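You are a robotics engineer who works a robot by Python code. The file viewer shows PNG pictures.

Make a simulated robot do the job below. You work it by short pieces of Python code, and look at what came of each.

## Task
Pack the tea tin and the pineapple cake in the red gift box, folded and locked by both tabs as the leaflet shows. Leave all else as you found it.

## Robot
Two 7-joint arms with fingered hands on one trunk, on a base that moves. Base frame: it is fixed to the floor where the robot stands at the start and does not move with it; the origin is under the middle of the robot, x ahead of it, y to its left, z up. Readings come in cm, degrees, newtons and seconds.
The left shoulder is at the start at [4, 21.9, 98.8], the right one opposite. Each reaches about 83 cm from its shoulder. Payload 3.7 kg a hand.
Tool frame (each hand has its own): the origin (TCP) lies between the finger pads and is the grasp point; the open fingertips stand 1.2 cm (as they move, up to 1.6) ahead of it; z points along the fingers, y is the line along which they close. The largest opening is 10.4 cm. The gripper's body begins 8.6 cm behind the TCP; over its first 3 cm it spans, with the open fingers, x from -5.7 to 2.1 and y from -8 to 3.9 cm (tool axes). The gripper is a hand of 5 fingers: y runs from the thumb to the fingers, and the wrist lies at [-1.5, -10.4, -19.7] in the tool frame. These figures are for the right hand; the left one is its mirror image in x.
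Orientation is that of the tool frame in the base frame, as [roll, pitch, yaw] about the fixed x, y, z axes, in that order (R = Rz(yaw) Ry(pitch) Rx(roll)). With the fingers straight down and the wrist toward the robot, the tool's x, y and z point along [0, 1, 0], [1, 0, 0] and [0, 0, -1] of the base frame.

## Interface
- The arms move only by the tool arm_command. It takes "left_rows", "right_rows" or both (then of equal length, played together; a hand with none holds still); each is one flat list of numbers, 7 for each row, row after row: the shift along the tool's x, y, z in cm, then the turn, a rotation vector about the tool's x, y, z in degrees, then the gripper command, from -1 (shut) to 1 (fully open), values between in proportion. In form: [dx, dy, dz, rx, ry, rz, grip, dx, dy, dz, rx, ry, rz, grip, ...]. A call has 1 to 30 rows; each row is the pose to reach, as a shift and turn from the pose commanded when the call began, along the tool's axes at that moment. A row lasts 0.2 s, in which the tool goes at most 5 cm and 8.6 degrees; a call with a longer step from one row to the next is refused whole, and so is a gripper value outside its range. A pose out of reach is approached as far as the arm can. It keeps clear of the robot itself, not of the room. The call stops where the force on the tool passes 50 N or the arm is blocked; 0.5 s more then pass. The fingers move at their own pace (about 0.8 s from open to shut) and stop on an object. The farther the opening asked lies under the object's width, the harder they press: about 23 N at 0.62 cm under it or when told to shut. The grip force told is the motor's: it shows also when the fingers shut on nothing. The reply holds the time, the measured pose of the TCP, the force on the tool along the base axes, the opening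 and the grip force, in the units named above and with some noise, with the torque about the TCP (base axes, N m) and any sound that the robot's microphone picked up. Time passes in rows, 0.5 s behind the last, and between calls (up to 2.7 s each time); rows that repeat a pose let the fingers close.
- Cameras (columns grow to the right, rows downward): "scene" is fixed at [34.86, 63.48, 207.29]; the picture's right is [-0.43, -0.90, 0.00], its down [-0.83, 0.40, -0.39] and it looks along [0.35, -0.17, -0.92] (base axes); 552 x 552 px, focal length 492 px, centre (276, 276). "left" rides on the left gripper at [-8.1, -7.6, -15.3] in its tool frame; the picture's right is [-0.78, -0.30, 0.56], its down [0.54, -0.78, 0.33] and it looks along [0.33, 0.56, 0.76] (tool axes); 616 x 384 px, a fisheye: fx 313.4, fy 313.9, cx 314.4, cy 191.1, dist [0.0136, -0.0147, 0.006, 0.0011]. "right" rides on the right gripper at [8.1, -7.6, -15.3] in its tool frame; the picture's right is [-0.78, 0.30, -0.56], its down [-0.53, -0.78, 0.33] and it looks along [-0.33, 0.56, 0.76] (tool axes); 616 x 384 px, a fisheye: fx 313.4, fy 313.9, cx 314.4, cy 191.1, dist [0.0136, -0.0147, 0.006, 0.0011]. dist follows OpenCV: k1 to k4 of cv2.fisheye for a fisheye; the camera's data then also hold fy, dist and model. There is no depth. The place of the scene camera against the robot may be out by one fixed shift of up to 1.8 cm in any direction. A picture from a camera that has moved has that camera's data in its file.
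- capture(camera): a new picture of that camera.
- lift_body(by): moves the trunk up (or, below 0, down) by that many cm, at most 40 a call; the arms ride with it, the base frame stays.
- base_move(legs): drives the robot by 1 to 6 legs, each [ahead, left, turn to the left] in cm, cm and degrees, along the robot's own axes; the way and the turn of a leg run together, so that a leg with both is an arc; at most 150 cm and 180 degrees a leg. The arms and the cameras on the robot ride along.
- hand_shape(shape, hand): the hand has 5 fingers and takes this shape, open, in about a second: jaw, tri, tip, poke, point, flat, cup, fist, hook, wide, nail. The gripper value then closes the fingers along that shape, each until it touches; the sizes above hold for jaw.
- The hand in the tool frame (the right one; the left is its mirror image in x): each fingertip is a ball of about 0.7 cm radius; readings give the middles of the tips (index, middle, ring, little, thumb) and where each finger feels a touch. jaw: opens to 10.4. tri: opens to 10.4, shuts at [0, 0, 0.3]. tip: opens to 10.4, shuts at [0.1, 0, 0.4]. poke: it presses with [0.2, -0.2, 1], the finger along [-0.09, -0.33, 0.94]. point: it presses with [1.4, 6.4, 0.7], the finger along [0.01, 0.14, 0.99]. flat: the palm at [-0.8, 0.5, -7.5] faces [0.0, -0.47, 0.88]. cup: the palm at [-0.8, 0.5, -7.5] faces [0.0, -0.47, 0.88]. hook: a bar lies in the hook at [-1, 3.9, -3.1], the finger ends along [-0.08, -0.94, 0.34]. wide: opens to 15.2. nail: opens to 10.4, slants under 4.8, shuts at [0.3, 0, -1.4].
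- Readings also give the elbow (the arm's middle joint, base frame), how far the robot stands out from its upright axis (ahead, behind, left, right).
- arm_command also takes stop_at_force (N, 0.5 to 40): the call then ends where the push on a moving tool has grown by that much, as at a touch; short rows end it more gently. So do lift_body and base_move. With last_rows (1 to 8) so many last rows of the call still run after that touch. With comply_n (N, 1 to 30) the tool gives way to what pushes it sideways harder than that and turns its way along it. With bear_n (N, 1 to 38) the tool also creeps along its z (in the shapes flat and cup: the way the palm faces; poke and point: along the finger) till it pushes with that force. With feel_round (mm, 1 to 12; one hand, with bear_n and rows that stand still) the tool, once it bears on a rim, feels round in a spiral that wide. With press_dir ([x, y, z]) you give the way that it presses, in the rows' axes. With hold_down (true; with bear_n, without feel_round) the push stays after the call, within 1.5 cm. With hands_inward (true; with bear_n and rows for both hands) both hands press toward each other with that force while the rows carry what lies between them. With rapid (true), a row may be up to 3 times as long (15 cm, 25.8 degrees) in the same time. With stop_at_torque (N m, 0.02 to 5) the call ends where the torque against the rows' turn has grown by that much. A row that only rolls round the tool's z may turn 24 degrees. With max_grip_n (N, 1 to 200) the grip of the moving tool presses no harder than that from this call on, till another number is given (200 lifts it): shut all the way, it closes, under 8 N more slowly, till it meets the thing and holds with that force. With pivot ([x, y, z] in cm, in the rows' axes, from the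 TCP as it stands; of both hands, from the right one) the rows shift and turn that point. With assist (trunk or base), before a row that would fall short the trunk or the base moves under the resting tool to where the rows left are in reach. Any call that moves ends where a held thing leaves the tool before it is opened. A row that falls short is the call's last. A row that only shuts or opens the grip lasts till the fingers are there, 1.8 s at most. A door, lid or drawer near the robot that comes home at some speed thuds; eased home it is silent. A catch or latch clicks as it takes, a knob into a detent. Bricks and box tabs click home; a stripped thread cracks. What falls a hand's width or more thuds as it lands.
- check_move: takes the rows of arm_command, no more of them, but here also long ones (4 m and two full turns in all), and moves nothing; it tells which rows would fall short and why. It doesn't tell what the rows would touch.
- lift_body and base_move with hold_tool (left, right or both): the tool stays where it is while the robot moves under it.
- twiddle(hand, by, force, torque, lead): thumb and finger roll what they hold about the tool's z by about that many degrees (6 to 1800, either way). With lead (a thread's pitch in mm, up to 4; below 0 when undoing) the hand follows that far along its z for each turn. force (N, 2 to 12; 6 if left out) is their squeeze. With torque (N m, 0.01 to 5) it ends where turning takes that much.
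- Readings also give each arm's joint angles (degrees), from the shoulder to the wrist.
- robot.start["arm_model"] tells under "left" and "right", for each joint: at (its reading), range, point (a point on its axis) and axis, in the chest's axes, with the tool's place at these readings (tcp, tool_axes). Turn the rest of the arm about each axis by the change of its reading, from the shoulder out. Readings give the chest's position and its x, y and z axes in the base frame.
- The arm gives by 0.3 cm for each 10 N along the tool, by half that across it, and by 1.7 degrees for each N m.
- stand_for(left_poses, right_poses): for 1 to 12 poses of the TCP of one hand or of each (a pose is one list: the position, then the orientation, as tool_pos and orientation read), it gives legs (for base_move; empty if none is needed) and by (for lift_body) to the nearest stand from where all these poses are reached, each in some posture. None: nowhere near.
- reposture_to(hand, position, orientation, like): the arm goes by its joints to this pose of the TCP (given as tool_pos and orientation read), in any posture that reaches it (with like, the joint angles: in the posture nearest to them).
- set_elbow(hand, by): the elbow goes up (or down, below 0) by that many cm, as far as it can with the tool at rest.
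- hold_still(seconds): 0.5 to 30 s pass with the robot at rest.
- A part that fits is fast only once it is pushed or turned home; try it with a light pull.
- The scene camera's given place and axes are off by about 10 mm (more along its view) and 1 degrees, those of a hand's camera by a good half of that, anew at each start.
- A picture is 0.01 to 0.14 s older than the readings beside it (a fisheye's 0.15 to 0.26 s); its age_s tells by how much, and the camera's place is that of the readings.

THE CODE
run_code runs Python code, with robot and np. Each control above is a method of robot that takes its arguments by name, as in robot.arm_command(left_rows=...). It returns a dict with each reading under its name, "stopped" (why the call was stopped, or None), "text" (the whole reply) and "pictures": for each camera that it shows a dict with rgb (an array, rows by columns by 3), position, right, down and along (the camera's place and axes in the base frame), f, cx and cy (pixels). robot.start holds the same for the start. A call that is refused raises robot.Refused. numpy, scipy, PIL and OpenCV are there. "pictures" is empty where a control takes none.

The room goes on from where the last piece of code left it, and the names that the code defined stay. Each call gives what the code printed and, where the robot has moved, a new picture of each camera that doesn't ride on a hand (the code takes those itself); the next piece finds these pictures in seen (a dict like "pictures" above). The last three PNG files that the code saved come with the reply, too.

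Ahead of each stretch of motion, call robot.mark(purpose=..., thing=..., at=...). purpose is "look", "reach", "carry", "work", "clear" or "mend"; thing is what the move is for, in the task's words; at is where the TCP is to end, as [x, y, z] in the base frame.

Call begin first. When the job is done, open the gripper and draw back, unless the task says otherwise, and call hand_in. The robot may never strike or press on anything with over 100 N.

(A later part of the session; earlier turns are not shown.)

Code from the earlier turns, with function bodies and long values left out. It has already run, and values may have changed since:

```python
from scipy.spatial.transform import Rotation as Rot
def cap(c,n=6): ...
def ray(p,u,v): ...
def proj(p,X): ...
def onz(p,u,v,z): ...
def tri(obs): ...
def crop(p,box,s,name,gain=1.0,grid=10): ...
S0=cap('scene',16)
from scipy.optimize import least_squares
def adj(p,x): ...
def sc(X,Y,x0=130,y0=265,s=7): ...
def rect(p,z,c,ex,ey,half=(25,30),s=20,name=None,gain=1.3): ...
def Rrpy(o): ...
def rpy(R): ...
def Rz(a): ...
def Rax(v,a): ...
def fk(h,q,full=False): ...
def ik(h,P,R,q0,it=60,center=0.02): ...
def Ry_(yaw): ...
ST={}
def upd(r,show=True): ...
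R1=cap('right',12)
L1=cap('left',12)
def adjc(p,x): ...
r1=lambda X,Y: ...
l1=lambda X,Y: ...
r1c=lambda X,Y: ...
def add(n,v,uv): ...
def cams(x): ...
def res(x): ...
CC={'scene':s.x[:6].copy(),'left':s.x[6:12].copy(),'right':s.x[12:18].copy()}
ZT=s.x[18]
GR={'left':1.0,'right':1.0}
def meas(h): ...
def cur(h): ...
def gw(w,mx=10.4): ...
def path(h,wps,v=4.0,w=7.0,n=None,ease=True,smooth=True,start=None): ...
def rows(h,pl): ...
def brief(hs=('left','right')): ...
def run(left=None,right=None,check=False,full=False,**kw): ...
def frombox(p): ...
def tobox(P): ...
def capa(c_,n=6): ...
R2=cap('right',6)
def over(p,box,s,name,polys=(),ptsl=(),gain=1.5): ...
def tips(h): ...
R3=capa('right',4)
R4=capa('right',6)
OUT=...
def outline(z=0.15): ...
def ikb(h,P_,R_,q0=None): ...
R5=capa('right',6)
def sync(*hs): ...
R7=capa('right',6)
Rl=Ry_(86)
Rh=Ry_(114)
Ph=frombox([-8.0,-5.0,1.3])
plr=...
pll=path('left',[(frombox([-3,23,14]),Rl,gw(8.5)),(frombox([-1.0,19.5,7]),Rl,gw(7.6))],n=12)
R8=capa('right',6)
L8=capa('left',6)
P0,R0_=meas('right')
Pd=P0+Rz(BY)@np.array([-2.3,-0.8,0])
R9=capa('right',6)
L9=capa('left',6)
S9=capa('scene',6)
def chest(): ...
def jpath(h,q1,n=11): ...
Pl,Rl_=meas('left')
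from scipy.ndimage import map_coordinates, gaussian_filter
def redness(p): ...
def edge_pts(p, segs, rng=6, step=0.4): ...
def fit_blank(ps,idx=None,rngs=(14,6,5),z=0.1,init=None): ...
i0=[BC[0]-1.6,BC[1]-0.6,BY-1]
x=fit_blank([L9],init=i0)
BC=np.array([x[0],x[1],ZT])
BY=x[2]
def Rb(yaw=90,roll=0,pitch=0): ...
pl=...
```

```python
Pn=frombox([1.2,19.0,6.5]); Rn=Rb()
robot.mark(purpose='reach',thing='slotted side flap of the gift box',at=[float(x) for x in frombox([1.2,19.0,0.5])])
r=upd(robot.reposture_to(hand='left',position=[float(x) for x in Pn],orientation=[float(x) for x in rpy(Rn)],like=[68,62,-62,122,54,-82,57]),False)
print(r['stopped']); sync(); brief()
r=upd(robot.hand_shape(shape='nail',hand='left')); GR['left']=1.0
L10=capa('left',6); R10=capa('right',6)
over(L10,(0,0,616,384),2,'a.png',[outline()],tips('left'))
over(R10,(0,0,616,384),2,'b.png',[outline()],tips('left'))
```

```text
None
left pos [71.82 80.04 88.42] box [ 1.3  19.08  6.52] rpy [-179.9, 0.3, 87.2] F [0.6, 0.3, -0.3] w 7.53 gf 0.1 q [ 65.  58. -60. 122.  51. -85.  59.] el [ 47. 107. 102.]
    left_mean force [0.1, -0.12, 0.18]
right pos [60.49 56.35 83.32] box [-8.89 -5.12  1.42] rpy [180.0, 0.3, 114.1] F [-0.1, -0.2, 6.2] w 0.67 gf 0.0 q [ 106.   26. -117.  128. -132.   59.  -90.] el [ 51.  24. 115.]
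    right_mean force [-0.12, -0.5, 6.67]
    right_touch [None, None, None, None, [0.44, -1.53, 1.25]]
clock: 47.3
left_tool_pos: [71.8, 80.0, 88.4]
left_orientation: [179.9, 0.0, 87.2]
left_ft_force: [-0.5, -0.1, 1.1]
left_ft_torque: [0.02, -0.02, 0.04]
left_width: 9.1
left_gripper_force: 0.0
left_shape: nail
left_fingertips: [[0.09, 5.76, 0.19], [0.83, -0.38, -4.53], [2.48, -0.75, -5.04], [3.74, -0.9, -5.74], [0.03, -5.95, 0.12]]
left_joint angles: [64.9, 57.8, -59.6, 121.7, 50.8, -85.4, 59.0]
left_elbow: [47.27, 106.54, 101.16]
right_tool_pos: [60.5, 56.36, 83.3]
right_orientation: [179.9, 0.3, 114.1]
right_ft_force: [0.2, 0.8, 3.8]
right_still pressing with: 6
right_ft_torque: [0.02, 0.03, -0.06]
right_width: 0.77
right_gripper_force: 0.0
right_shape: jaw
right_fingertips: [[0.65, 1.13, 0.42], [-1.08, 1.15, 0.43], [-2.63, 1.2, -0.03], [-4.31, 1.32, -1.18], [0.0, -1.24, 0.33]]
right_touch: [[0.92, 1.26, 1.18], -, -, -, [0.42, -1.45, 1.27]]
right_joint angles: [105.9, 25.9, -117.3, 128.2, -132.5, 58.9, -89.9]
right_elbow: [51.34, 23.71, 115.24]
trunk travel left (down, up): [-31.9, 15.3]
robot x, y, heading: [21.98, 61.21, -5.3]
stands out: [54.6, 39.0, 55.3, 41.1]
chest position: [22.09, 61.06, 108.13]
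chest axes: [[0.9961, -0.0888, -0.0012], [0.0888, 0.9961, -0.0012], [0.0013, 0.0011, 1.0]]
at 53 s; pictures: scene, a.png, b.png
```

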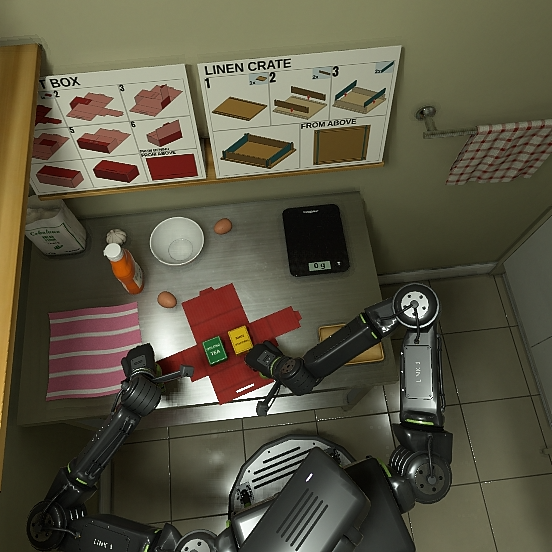

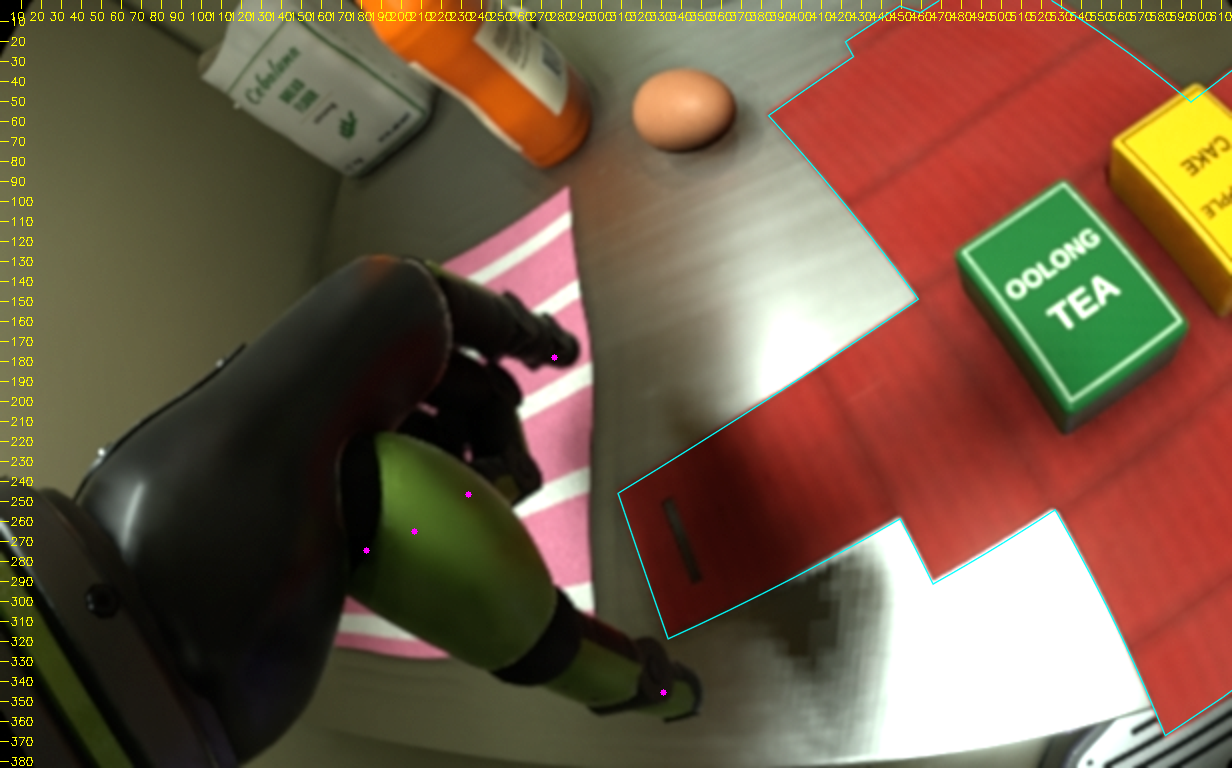

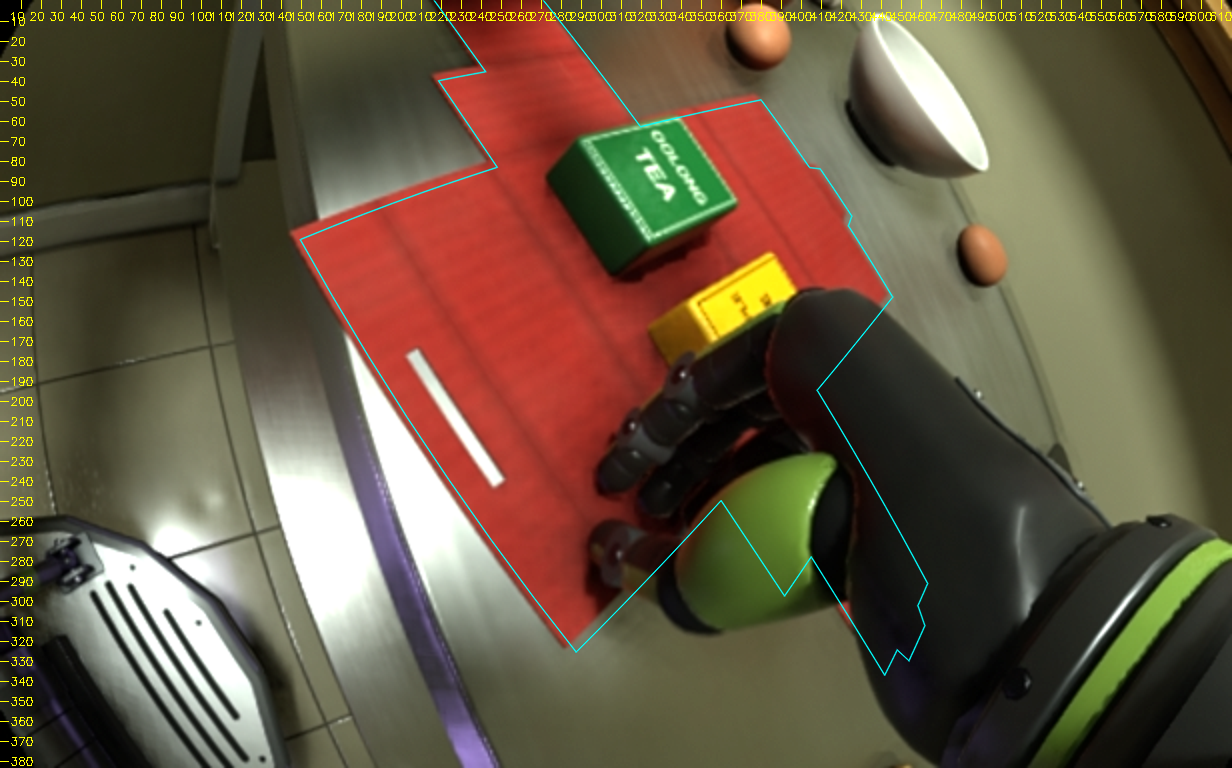

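```python
def raw(p,c_):  # undo correction
    x=CC[c_]; M2=np.array([p['right'],p['down'],p['along']]).T; M=M2@Rot.from_rotvec(np.radians(x[3:6])).as_matrix().T
    q=dict(p); q['right'],q['down'],q['along']=M.T; q['position']=p['position']-M@x[:3]; return q
VIEWS=[('left',raw(L8,'left'),0),('left',L1,0),('left',raw(L9,'left'),1),('left',raw(L10,'left'),1),
       ('right',R1,0),('right',R2,0),('right',raw(R3,'right'),0),('right',raw(R4,'right'),0),('right',raw(R7,'right'),0),('right',raw(R8,'right'),0),('right',raw(R10,'right'),1),('scene',S0,0),('scene',raw(S9,'scene'),1)]
def shape(s):
    a,b,lf,fn,lw,nl,rw,rf,rt,t0,t1,t2,t3,ld,lt,k0,k1=s
    return np.array([(a,b),(a,lf),(fn,lf),(fn,lw),(-a,lw),(-a,b),(nl,b),(nl,-b),(-a,-b),(-a,rw),(fn,rw),(fn,rf),(t0,rf),(t1,rt),(t2,rt),(t3,rf),(a,rf),(a,-b),(ld,-b),(ld,-k0),(lt,-k1),(lt,k1),(ld,k0),(ld,b),(a,b)])
s0=np.array([4.48,7.53,21.8,-2.03,12.15,-12.75,-12.38,-19.9,-21.1,-.38,-.03,2.45,2.75,17.27,18.55,2.2,1.83])
def segsf(pose,s,cp):
    O=shape(s); R=Rz(pose[2]); o=np.array([pose[0],pose[1],ZT]); S=[]
    for i in range(len(O)-1):
        A=o+R@np.r_[O[i],0]; Bq=o+R@np.r_[O[i+1],0]; d=(Bq-A)/np.linalg.norm(Bq-A); n=np.cross([0,0,1.],d)
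        z=0.16 if n@(cp-A)>0 else 0.04
        S.append((A+[0,0,z],Bq+[0,0,z],n))
    return S
ci={'scene':0,'left':6,'right':12}
x=np.r_[CC['scene'],CC['left'],CC['right'],71.1,61.7,-2.25,69.58,61.2,-2.72,s0]
cakeobs=[(R5,'FR',(277.5,219.7)),(R5,'NL',(300.5,319.5))]
for it in range(2):
    E=[]
    for c_,p,k in VIEWS:
        q=adjc(p,x[ci[c_]:ci[c_]+6]); E.append(edge_pts(q,segsf(x[18+3*k:21+3*k],x[24:],q['position']),6 if c_!='scene' else 3.5,0.5))
    def f(x):
        r=[]
        for (c_,p,k),e in zip(VIEWS,E):
            if not e: continue
            q=adjc(p,x[ci[c_]:ci[c_]+6]); S=segsf(x[18+3*k:21+3*k],x[24:],q['position'])
            X=np.array([S[si][0]+(S[si][1]-S[si][0])*t for si,t,_,_ in e]); uv=proj(q,X)
            r+=list(((uv-np.array([k[2] for k in e]))*np.array([k[3] for k in e])).sum(1)/2.0)
        r+=list((x[:6]-CC['scene'])/np.array([.8,.8,.8,.4,.4,.4]))+list(x[6:9]/.4)+list(x[9:12]/.45)+list(x[12:15]/.4)+list(x[15:18]/.45)+list((x[24:]-s0)/0.15)
        return np.array(r)
    s=least_squares(f,x,loss='soft_l1',f_scale=0.6); x=s.x
    print([len(e) for e in E],np.median(np.abs(s.fun))*2); print(x[:6],x[6:12],x[12:18],x[18:24]); print(x[24:])
print(np.sqrt(np.diag(np.linalg.inv(s.jac.T@s.jac)))[:24])
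```

```text
[124, 147, 125, 120, 241, 102, 81, 128, 148, 116, 125, 220, 190] 0.2578683754983596
[ 0.37 -0.   -2.46 -0.33 -0.37  0.38] [ 0.53  0.3   0.41 -0.33  0.38 -0.06] [-0.11 -0.42 -0.62 -0.11 -0.03 -0.23] [70.95 61.94 -2.   69.36 61.39 -2.68]
[  4.45   7.56  21.72  -1.97  12.12 -12.73 -12.33 -19.93 -21.12  -0.37  -0.01   2.44   2.75  17.18  18.41   2.18   1.78]
[125, 147, 124, 125, 237, 102, 81, 126, 149, 111, 123, 219, 189] 0.2575506907501442
[ 0.38  0.01 -2.48 -0.32 -0.38  0.38] [ 0.53  0.3   0.41 -0.32  0.38 -0.06] [-0.11 -0.42 -0.62 -0.11 -0.02 -0.23] [70.95 61.93 -2.01 69.36 61.38 -2.68]
[  4.45   7.56  21.72  -1.97  12.12 -12.73 -12.33 -19.92 -21.13  -0.38  -0.02   2.44   2.75  17.18  18.42   2.19   1.79]
[0.61 0.63 0.36 0.27 0.26 0.17 0.08 0.07 0.06 0.11 0.12 0.08 0.05 0.06 0.04 0.07 0.07 0.06 0.06 0.06 0.06 0.06 0.06 0.1 ]
at 53 s; pictures: none, as the robot has not moved
```

```python
CC={'scene':x[:6].copy(),'left':x[6:12].copy(),'right':x[12:18].copy()}; OUT=[tuple(p) for p in shape(x[24:])]; BC=np.array([x[21],x[22],ZT]); BY=x[23]
sync()
Rs=Rb(0,-20)
th0=np.array([-0.1,-2.3,-0.6])
Ps=frombox([-0.3,22.7,2.0])-Rs@th0
pl=path('left',[(frombox([0,20.5,5.5]),Rb(35,-8),gw(4.5)),(Ps,Rs,gw(3.5))],w=7.5)
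r=run(left=pl,check=True); print(ikb('left',Ps,Rs))
if 'every row' in r['text']:
    robot.mark(purpose='reach',thing='slotted side flap of the gift box',at=[float(x) for x in Ps])
    r=run(left=pl+[pl[-1]]); print(ST['left_fingertips'],[tobox(t) for t in tips('left')])
    L11=capa('left',6)
    over(L11,(200,130,440,350),5,'a.png',[outline()],tips('left'),2.2)
    over(L11,(0,0,616,384),2,'b.png',[outline()],tips('left'))
```

```text
CHECK 14 every row is in reach
left fingertips at the last pose, as now bent (base frame): [[69.8, 76.1, 85.9], [71.0, 83.6, 88.4], [72.6, 84.2, 89.0], [73.7, 84.4, 89.7], [70.3, 87.3, 82.0]]
(array([ 43.,  55., -35.,  84., 118., -81., -73.]), np.float64(0.0), 34, array([ 44., 106.,  95.]))
t 58.1 stopped None {}
left pos [70.04 81.66 84.16] box [-0.27 20.29  2.26] rpy [159.6, -0.1, -2.4] F [-0.4, -0.1, 0.8] w 3.48 gf 0.0 q [ 51.  60. -50.  85. 126. -75. -76.] el [ 45. 108.  98.]
[[-0.25, 2.46, -1.26], [0.87, -0.4, -4.69], [2.46, -0.65, -5.53], [3.69, -0.81, -6.13], [-0.18, -2.49, -1.5]] [array([-0.51, 18.42,  4.3 ]), array([ 0.58, 22.3 ,  6.52]), array([ 2.17, 22.84,  7.22]), array([ 3.4 , 23.2 ,  7.73]), array([-0.46, 23.14,  2.8 ])]
at 58 s; pictures: scene, a.png, b.png
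```

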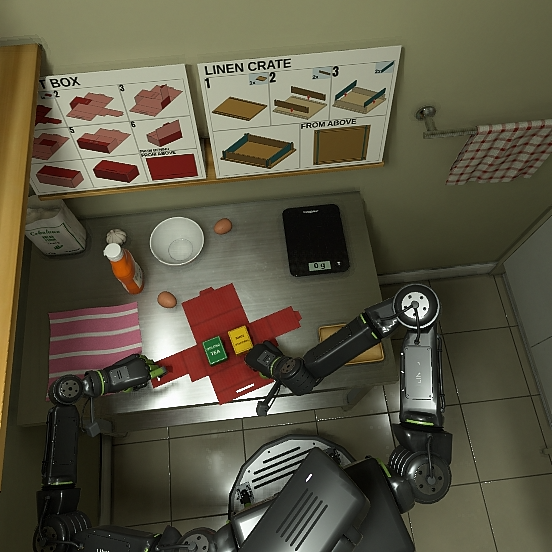

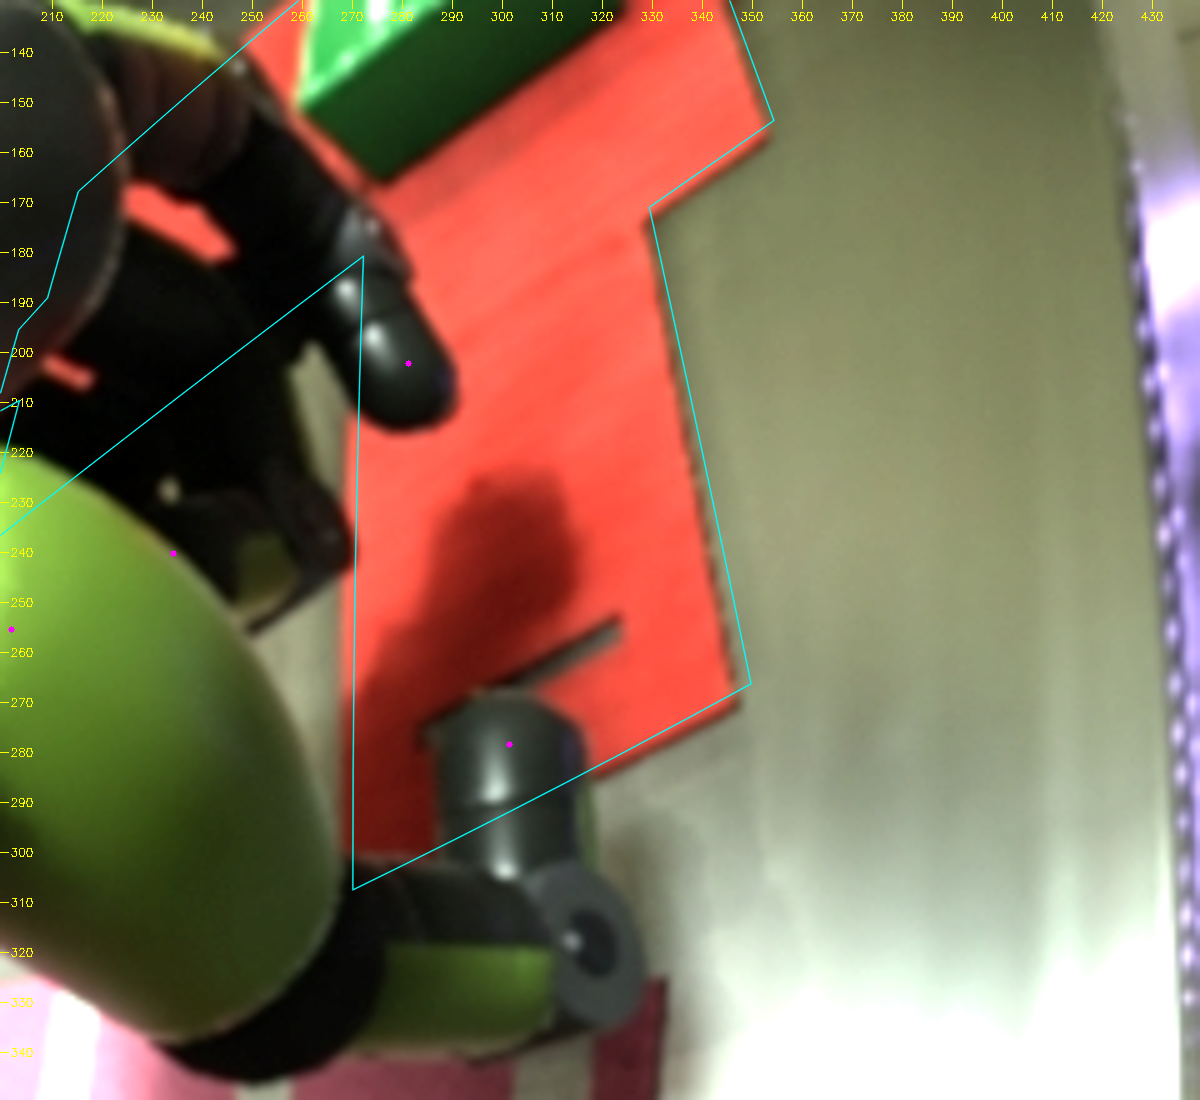

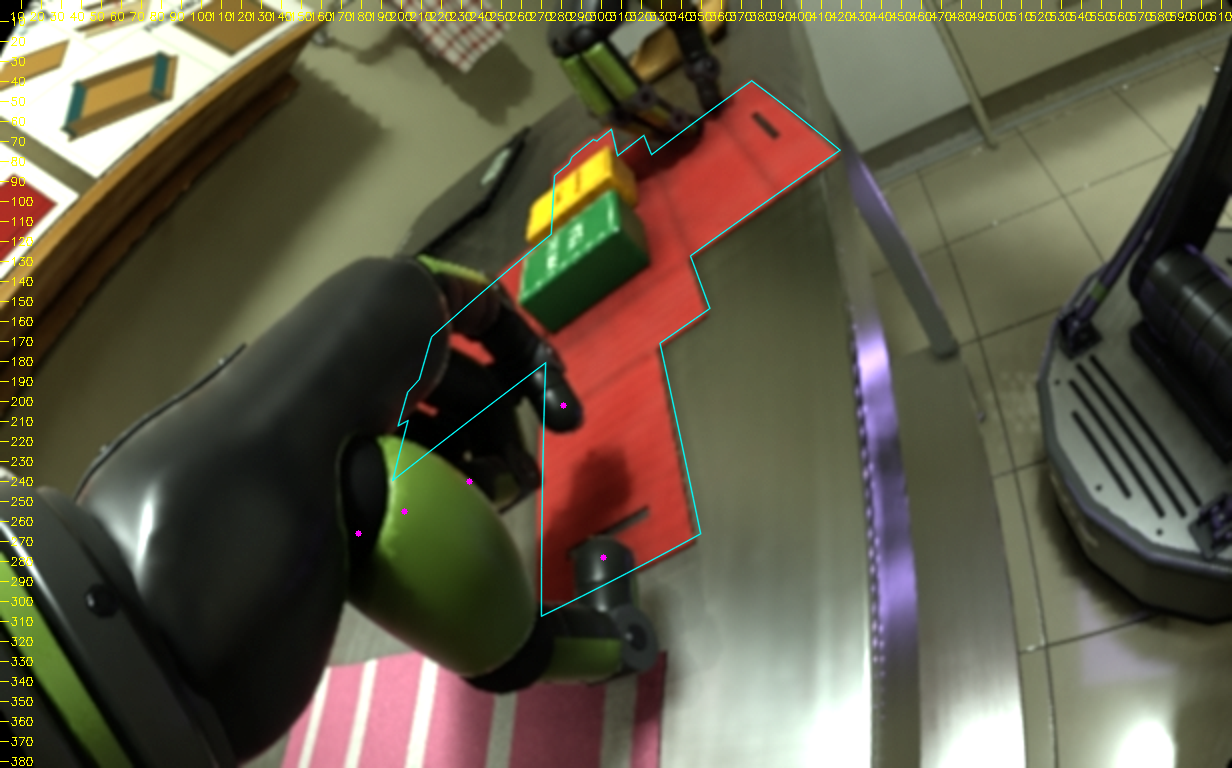

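```python
P0,R0_=meas('left')
def tool_on_x(p,uv,xv,P0,R0_):
    o,d=ray(p,*uv); o=R0_.T@(o-P0); d=R0_.T@d; return o+d*(xv-o[0])/d[0]
for n,uv,xs in [('thumb IP cap',(317,319),(-1.2,-0.9)),('thumb tip ctr',(301,283),(-0.2,)),('thumb end',(301,268),(-0.2,)),('thumb dist mid',(302,300),(-0.2,)),('idx DIP cap',(273,176),(-1.1,-0.9)),('idx tip',(280,205),(-0.25,)),('idx end',(283,216),(-0.25,)),('thumb MCP',(262,315),(-0.5,0.))]:
    for xv in xs:
        t=tool_on_x(L11,uv,xv,P0,R0_); print(n,t,tobox(P0+R0_@t))
print('cloth',[tobox(onz(L11,u,v,ZT+0.1)) for u,v in((332,326),(200,330),(165,333))])
fit_blank([L11]);
```

```text
thumb IP cap [-1.2  -5.12 -2.96] [-1.5  26.11  3.25]
thumb IP cap [-0.9  -5.   -2.47] [-1.2  25.83  2.83]
thumb tip ctr [-0.2  -2.78 -1.7 ] [-0.49 23.48  2.88]
thumb end [-0.2  -1.85 -1.25] [-0.48 22.46  2.78]
thumb dist mid [-0.2  -3.74 -2.08] [-0.49 24.52  2.91]
idx DIP cap [-1.1   3.21 -2.7 ] [-1.37 18.22  5.91]
idx DIP cap [-0.9   3.52 -2.37] [-1.16 17.81  5.71]
idx tip [-0.25  2.17 -1.48] [-0.52 18.76  4.4 ]
idx end [-0.25  1.38 -1.51] [-0.52 19.52  4.16]
thumb MCP [-0.5  -4.72 -5.58] [-0.81 26.65  5.84]
thumb MCP [ 0.   -4.52 -4.99] [-0.3  26.26  5.37]
cloth [array([-0.19, 24.87,  0.1 ]), array([12.95, 20.72,  0.1 ]), array([19.77, 19.09,  0.1 ])]
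fit [69.42 61.64 -3.23] n [143] med 0.35
at 58 s; pictures: none, as the robot has not moved
```

```python
sync('left')
TH=np.array(ST['left_fingertips'][4]); Rs=Rb(0,-7)
def at_tip(pb,R_,tp): return frombox(pb)-R_@tp
robot.mark(purpose='reach',thing='slotted side flap of the gift box',at=[float(x) for x in at_tip([-0.8,23.45,0.8],Rs,TH)])
r=run(left=path('left',[(at_tip([-0.8,23.45,1.6],Rs,TH),Rs)],w=5))
sync('left')
r=run(left=path('left',[(at_tip([-0.8,23.45,0.3],Rs,TH),Rs)],v=0.2,ease=False),stop_at_force=1.5)
def ftips(h):
    P_,R_=meas(h); t=tips(h); print(h,'index',tobox(t[0]),'thumb',tobox(t[4]),'tool',ST[h+'_fingertips'][0],ST[h+'_fingertips'][4])
    if h+'_touch' in ST: print('  touch',[None if k is None else tobox(P_+R_@np.array(k)) for k in ST[h+'_touch']])
ftips('left')
L12=capa('left',6)
over(L12,(200,130,440,350),5,'a.png',[outline()],tips('left'),2.2)
```

```text
t 59.3 stopped None {}
left pos [69.77 82.22 82.28] box [-0.57 20.84  0.38] rpy [173.4, 0.5, -2.6] F [0.2, 0.1, 0.3] w 3.48 gf 0.0 q [ 56.  59. -55.  90. 113. -76. -67.] el [ 45. 107.  99.]
t 61.1 stopped stopped in row 6 (left hand): the force on the tool changed by as much as was asked; the commanded pose now lies on the row's line, as far along as the tool got {'stopped in row 6 (left hand)': "the force on the tool changed by as much as was asked; the commanded pose now lies on the row's line, as far along as the tool got"}
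left pos [69.73 82.15 81.64] box [-0.6  20.76 -0.26] rpy [173.0, -0.1, -3.0] F [-0.4, -0.2, -0.2] w 3.48 gf 0.0 q [ 56.  60. -56.  89. 114. -74. -68.] el [ 45. 108.  99.]
    left_touch [None, None, None, None, [0.21, -2.76, -0.64]]
left index [-0.87 18.48  1.29] thumb [-0.77 23.42  0.93] tool [-0.25, 2.46, -1.26] [-0.18, -2.49, -1.5]
  touch [None, None, None, None, array([-0.38, 23.58,  0.04])]
at 61 s; pictures: scene, a.png
```

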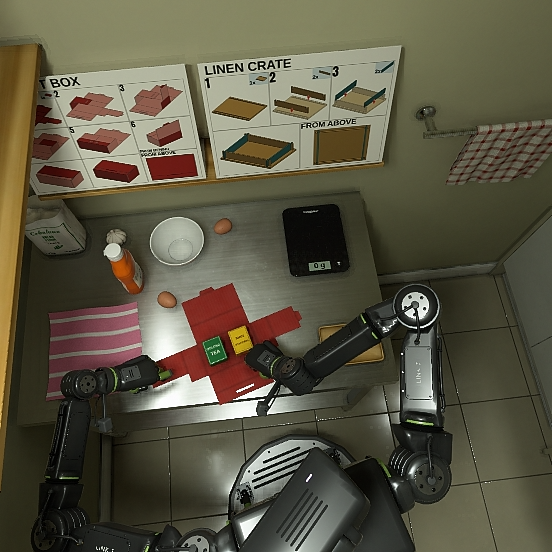

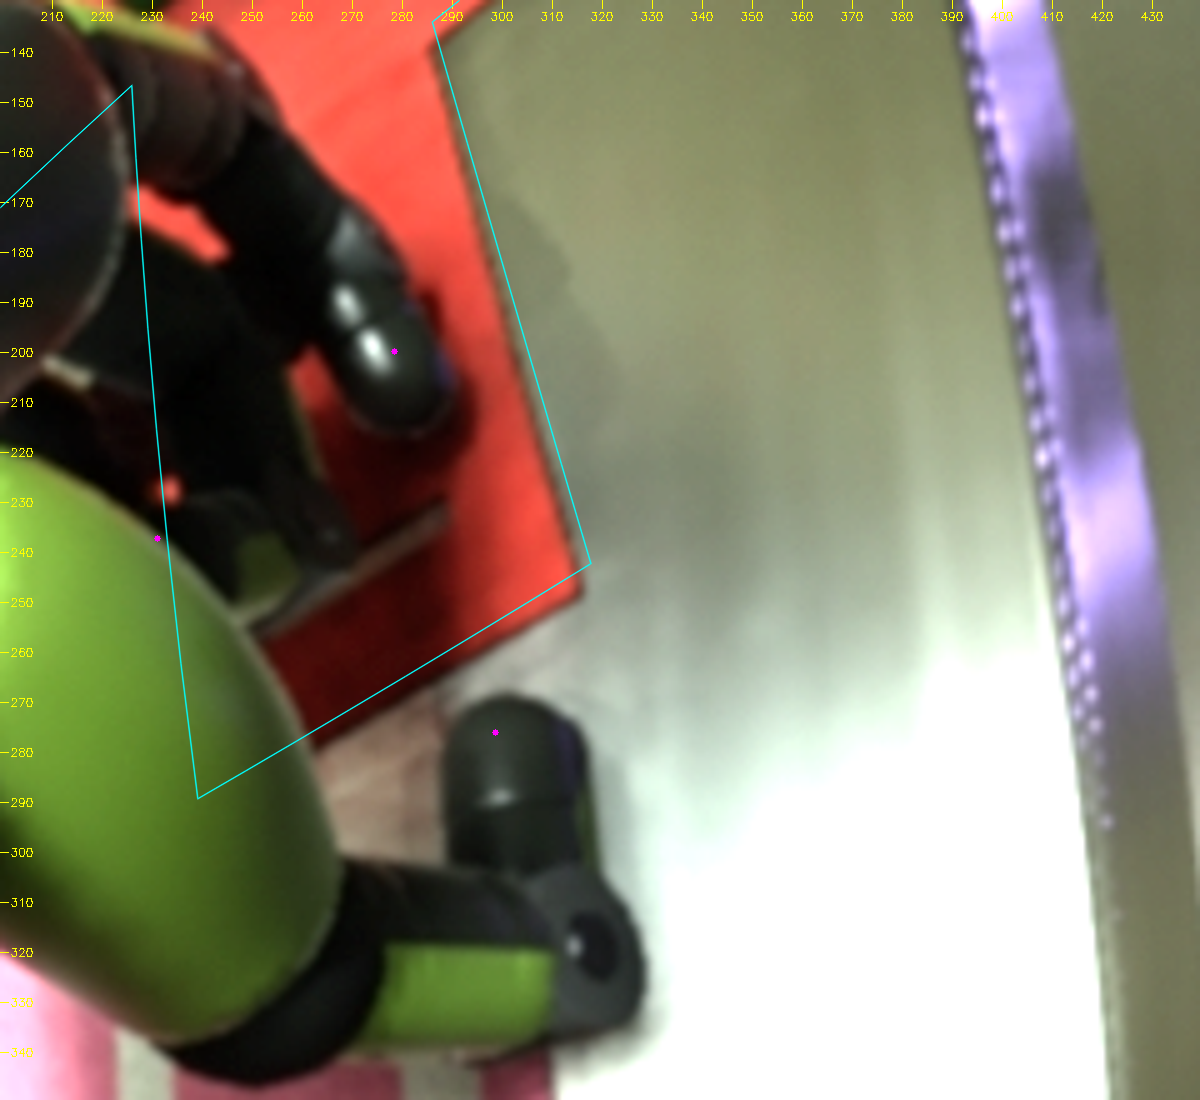

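```python
sync('left'); P0,R0_=meas('left')
Pg=P0+Rz(BY)@np.array([0,-1.3,0])
robot.mark(purpose='work',thing='slotted side flap of the gift box',at=[float(x) for x in Pg])
r=run(left=path('left',[(Pg,R0_)],v=0.18,ease=False),bear_n=2,stop_at_force=4)
ftips('left'); brief(['right'])
L13=capa('left',6)
over(L13,(200,130,440,350),5,'a.png',[outline()],tips('left'),2.2)
```

```text
t 63.1 stopped None {}
left pos [69.66 80.97 81.5 ] box [-0.62 19.58 -0.4 ] rpy [173.2, -0.1, -3.1] F [0.6, 2.1, 2.8] w 3.6 gf 0.0 q [ 56.  58. -56.  90. 112. -74. -66.] el [ 46. 107.  99.]
    left_touch [None, None, None, None, [0.18, -2.62, -0.76]]
left index [-0.89 17.29  1.14] thumb [-0.8  22.37  0.72] tool [-0.25, 2.46, -1.26] [-0.2, -2.64, -1.44]
  touch [None, None, None, None, array([-0.42, 22.27,  0.05])]
right pos [60.46 56.31 83.28] box [-8.65 -5.48  1.38] rpy [179.9, 0.4, 114.1] F [0.4, 0.0, 5.5] w 0.95 gf 0.1 q [ 106.   26. -117.  128. -132.   59.  -90.] el [ 51.  24. 115.]
    right_touch [None, None, None, None, [0.33, -1.48, 1.19]]
at 63 s; pictures: scene, a.png
```

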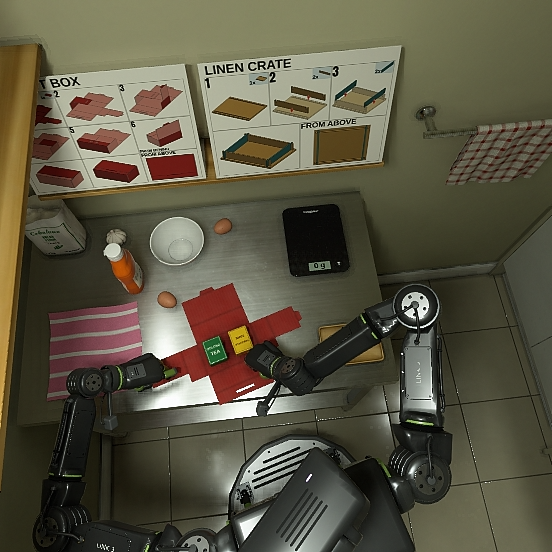

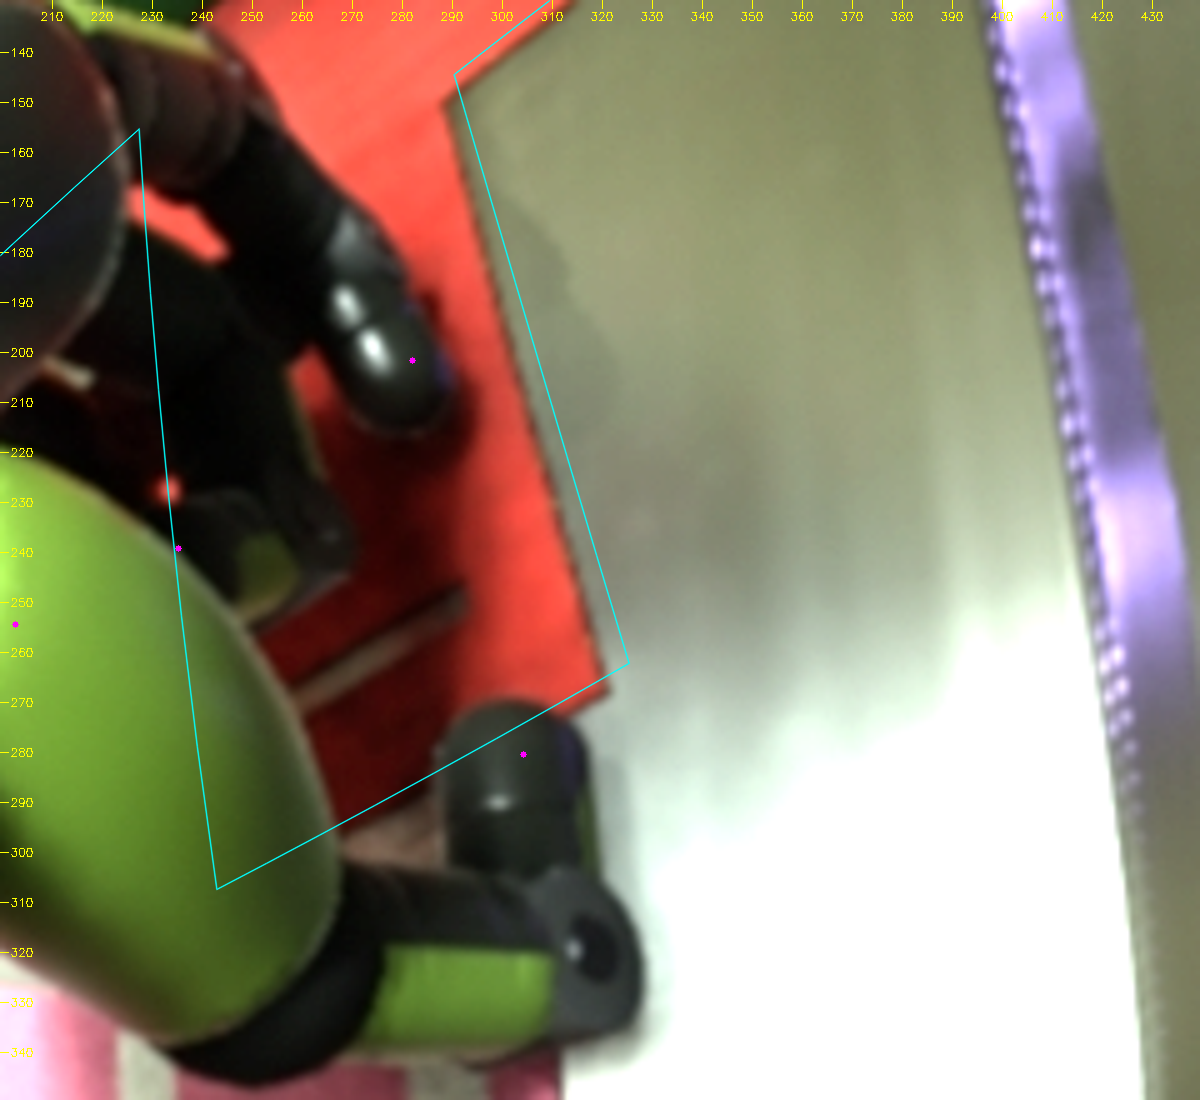

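```python
def cap(c,n=6):
    ps=[robot.capture(camera=c)['pictures'][c] for i in range(n)]
    p=dict(ps[-1]); a=np.mean([q['rgb'].astype(float) for q in ps],0); p['rgb']=a.round().astype(np.uint8); p['rgbf']=a
    for k in('position','right','down','along'): p[k]=np.mean([q[k] for q in ps],0)
    p['sd']=np.std([q['position'] for q in ps],0)
    return p
sync('left'); P0,R0_=meas('left')
Pg=P0+Rz(BY)@np.array([0,-0.7,0])
r=run(left=path('left',[(Pg,R0_)],v=0.14,ease=False),bear_n=2,stop_at_force=4)
ftips('left'); brief(['right'])
L14=capa('left',6); print(L14['sd'])
over(L14,(200,130,440,350),5,'a.png',[outline()],tips('left'),2.2)
```

```text
t 64.8 stopped stopped in row 5 (left hand): the force on the tool changed by as much as was asked; the commanded pose now lies on the row's line, as far along as the tool got {'stopped in row 5 (left hand)': "the force on the tool changed by as much as was asked; the commanded pose now lies on the row's line, as far along as the tool got"}
left pos [69.74 80.52 81.5 ] box [-0.52 19.14 -0.4 ] rpy [173.4, -0.2, -3.1] F [1.6, 3.5, 1.0] w 3.59 gf 0.1 q [ 56.  58. -56.  91. 112. -73. -66.] el [ 46. 107.  99.]
    left_touch [None, None, None, None, [0.33, -2.1, -0.7]]
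left index [-0.79 16.84  1.13] thumb [-0.55 21.87  0.81] tool [-0.25, 2.46, -1.26] [-0.05, -2.58, -1.52]
  touch [None, None, None, None, array([-0.17, 21.3 ,  0.06])]
right pos [60.59 56.37 83.47] box [-8.53 -5.42  1.57] rpy [179.9, 0.4, 114.2] F [-1.0, -1.6, 7.5] w 0.68 gf 0.0 q [ 106.   26. -117.  128. -132.   59.  -90.] el [ 51.  24. 115.]
    right_touch [None, None, None, None, [0.24, -1.82, 1.28]]
[0. 0. 0.]
at 65 s; pictures: scene, a.png
```

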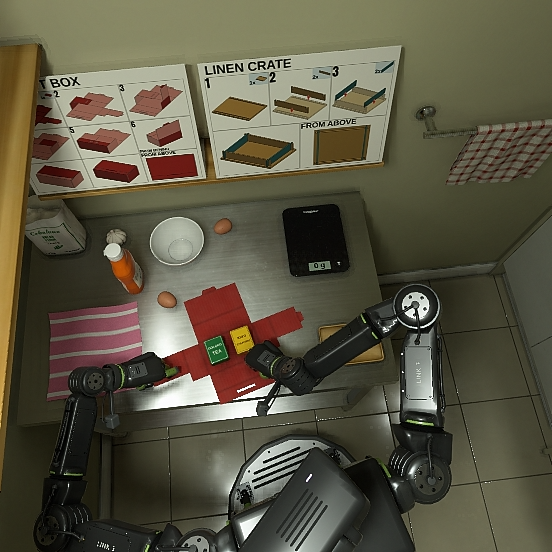

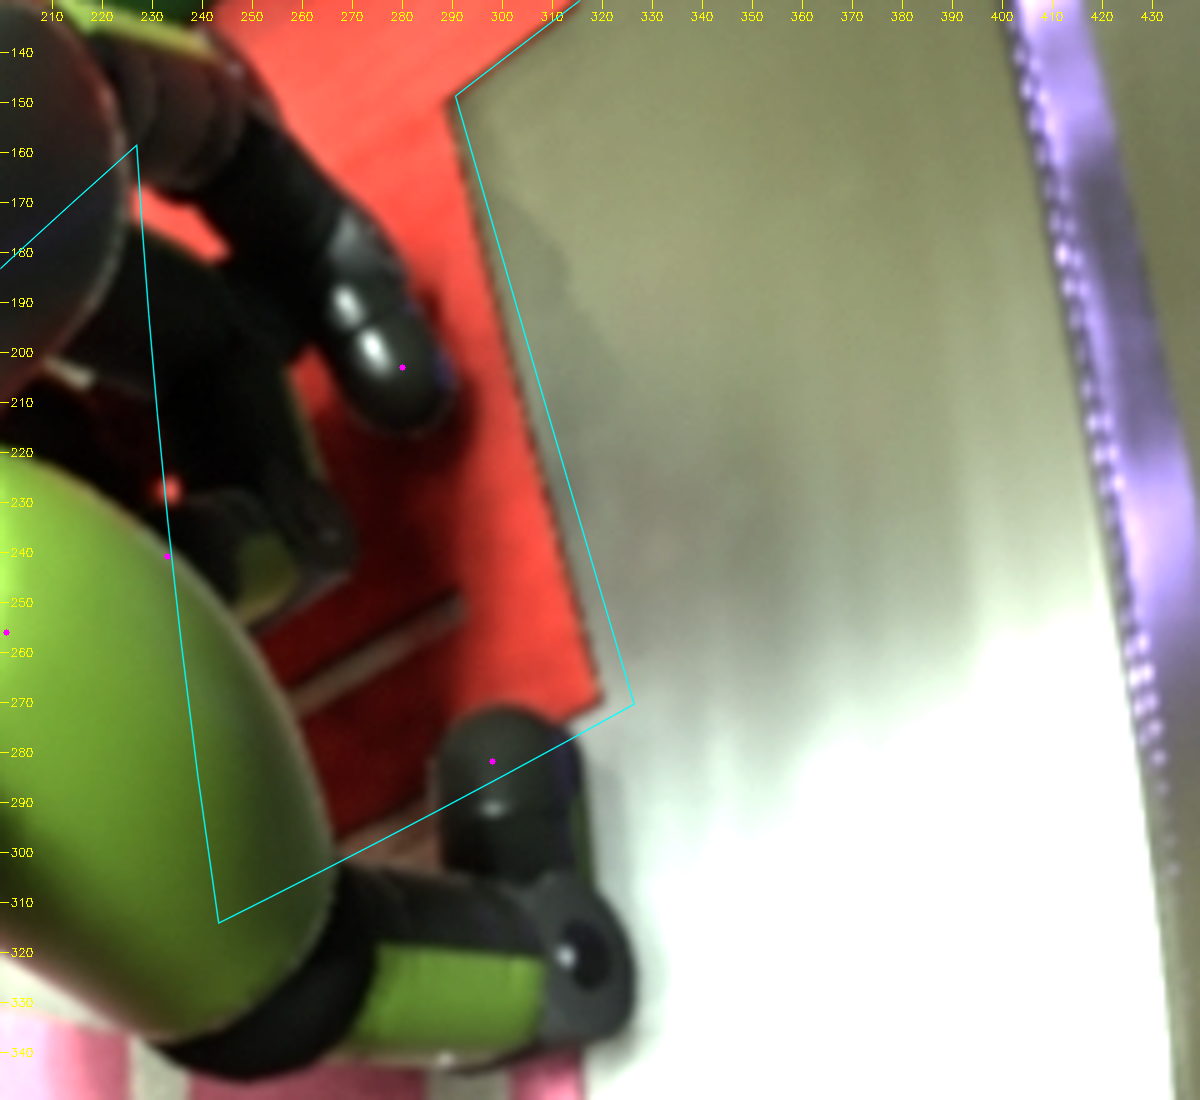

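```python
sync('left'); P0,R0_=meas('left')
Pg=P0+Rz(BY)@np.array([0,-0.15,1.0])
r=run(left=path('left',[(Pg,R0_)],v=0.17,ease=False))
ftips('left'); brief(['right'])
L15=capa('left',6)
over(L15,(200,130,440,350),5,'a.png',[outline()],tips('left'),2.2)
R15=capa('right',6); over(R15,(0,0,616,384),2,'b.png',[outline()],tips('left'))
```

```text
t 66.5 stopped None {}
left pos [69.7  80.06 82.79] box [-0.53 18.67  0.89] rpy [173.2, -0.2, -3.0] F [-1.2, 0.7, -0.3] w 3.47 gf 0.0 q [ 57.  58. -56.  91. 112. -74. -64.] el [ 46. 107.  99.]
    left_touch [None, None, None, None, [0.16, -1.91, -0.71]]
left index [-0.8  16.38  2.43] thumb [-0.7  21.37  2.1 ] tool [-0.25, 2.46, -1.26] [-0.18, -2.53, -1.52]
  touch [None, None, None, None, array([-0.37, 20.65,  1.37])]
right pos [60.38 56.33 83.3 ] box [-8.73 -5.47  1.4 ] rpy [179.8, 0.3, 114.2] F [-0.3, 0.3, 7.0] w 0.74 gf 0.0 q [ 106.   26. -117.  128. -132.   59.  -90.] el [ 51.  24. 115.]
    right_touch [[0.99, 0.92, 1.06], [-0.75, 0.75, 1.07], None, None, [0.25, -1.21, 1.12]]
at 67 s; pictures: scene, a.png, b.png
```

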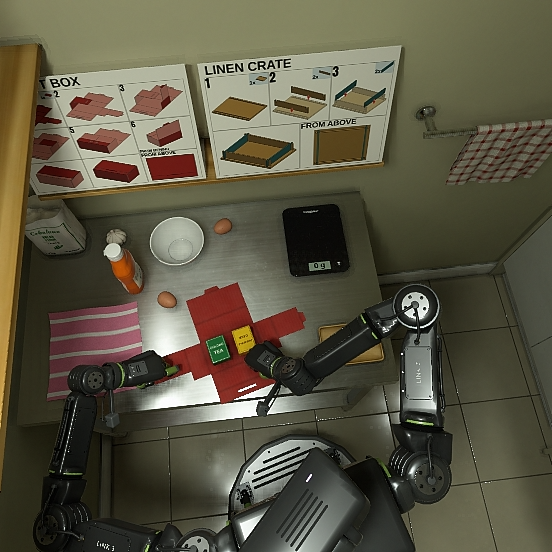

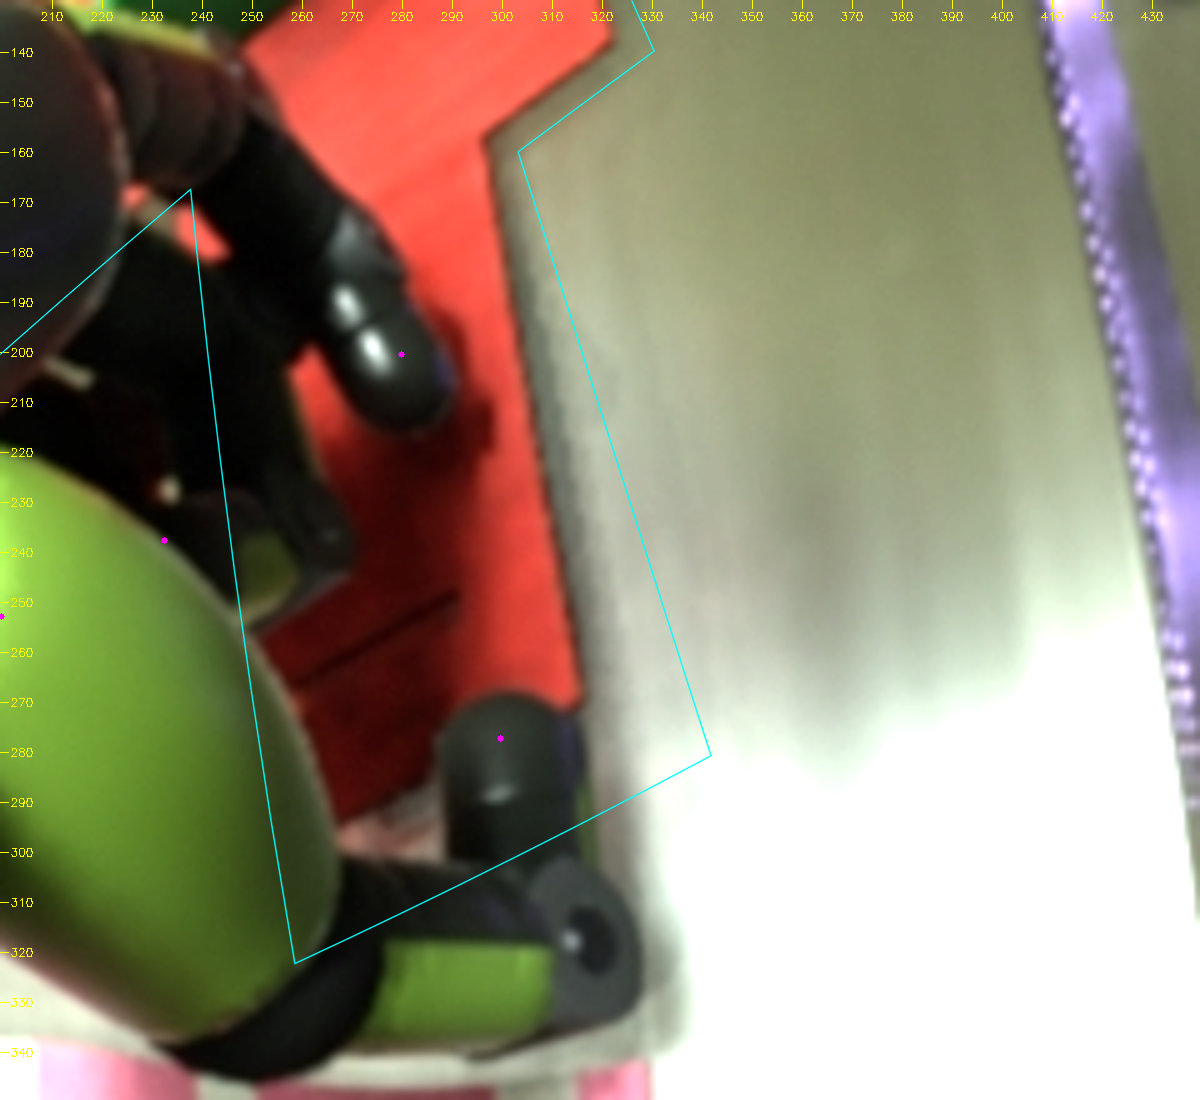

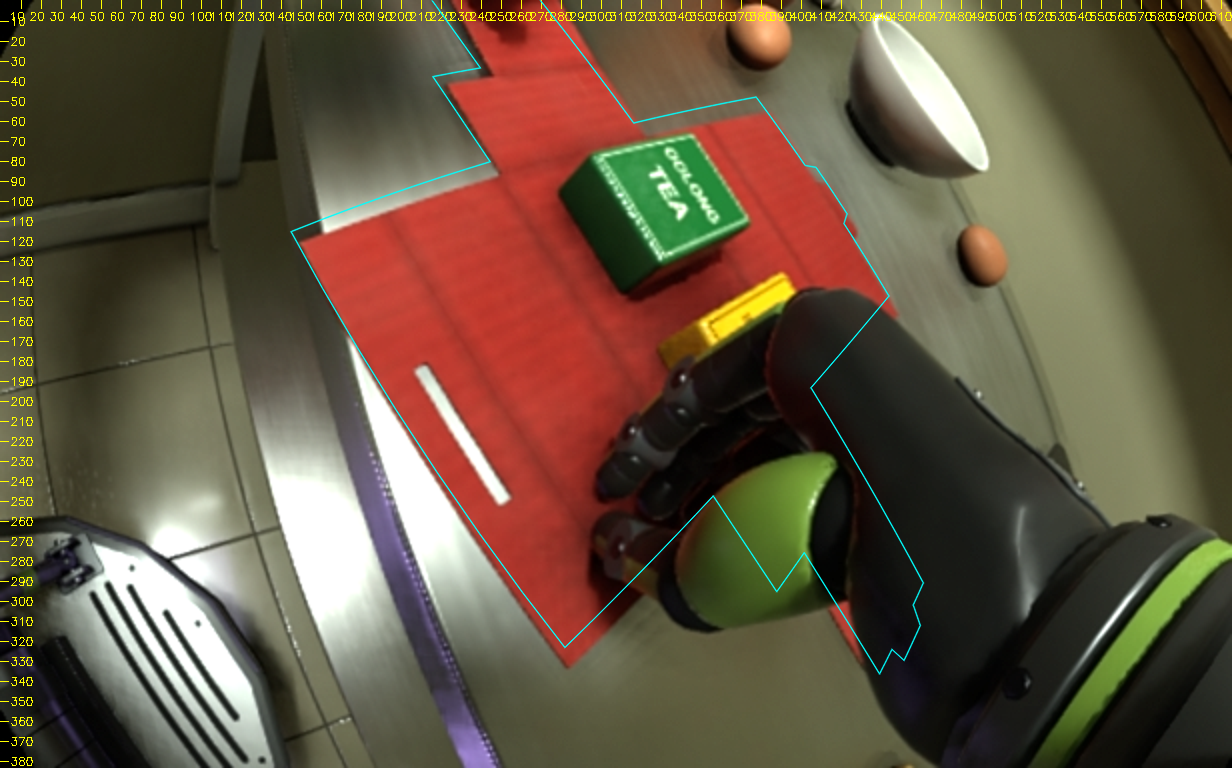

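```python
NOTLEFT=list(range(5,24))
def setbox(x):
    global BC,BY
    BC=np.array([x[0],x[1],ZT]); BY=x[2]
S15=capa('scene',4)
i0=[BC[0]+0.3,BC[1]-0.7,BY-2.5]
xa=fit_blank([R15],NOTLEFT,init=i0); xb=fit_blank([S15],NOTLEFT,init=i0); xc=fit_blank([L15],NOTLEFT,init=i0)
setbox((xa+xb)/2)
ftips('left')
NL=np.array([0.2,-1.9,-0.71])
def Eleft(al,ph,d=9.6,off=0.0):
    a=np.radians(al); b=np.radians(al+ph)
    return np.array([7.56+4.56*np.cos(a)+d*np.cos(b)+off*np.sin(b),0.1+4.56*np.sin(a)+d*np.sin(b)-off*np.cos(b)])
P0,R0_=meas('left'); n0=tobox(P0+R0_@NL); print(n0,Eleft(2,5))
```

```text
fit [69.19 60.56 -4.07] n [123] med 0.3
fit [69.18 60.54 -4.46] n [195] med 0.1
fit [69.42 60.75 -4.24] n [80] med 0.32
left index [-1.14 17.2   2.43] thumb [-1.18 22.18  2.1 ] tool [-0.25, 2.46, -1.26] [-0.18, -2.53, -1.52]
  touch [None, None, None, None, array([-0.82, 21.48,  1.37])]
[-0.78 21.47  1.37] [21.65  1.43]
at 67 s; pictures: none, as the robot has not moved
```

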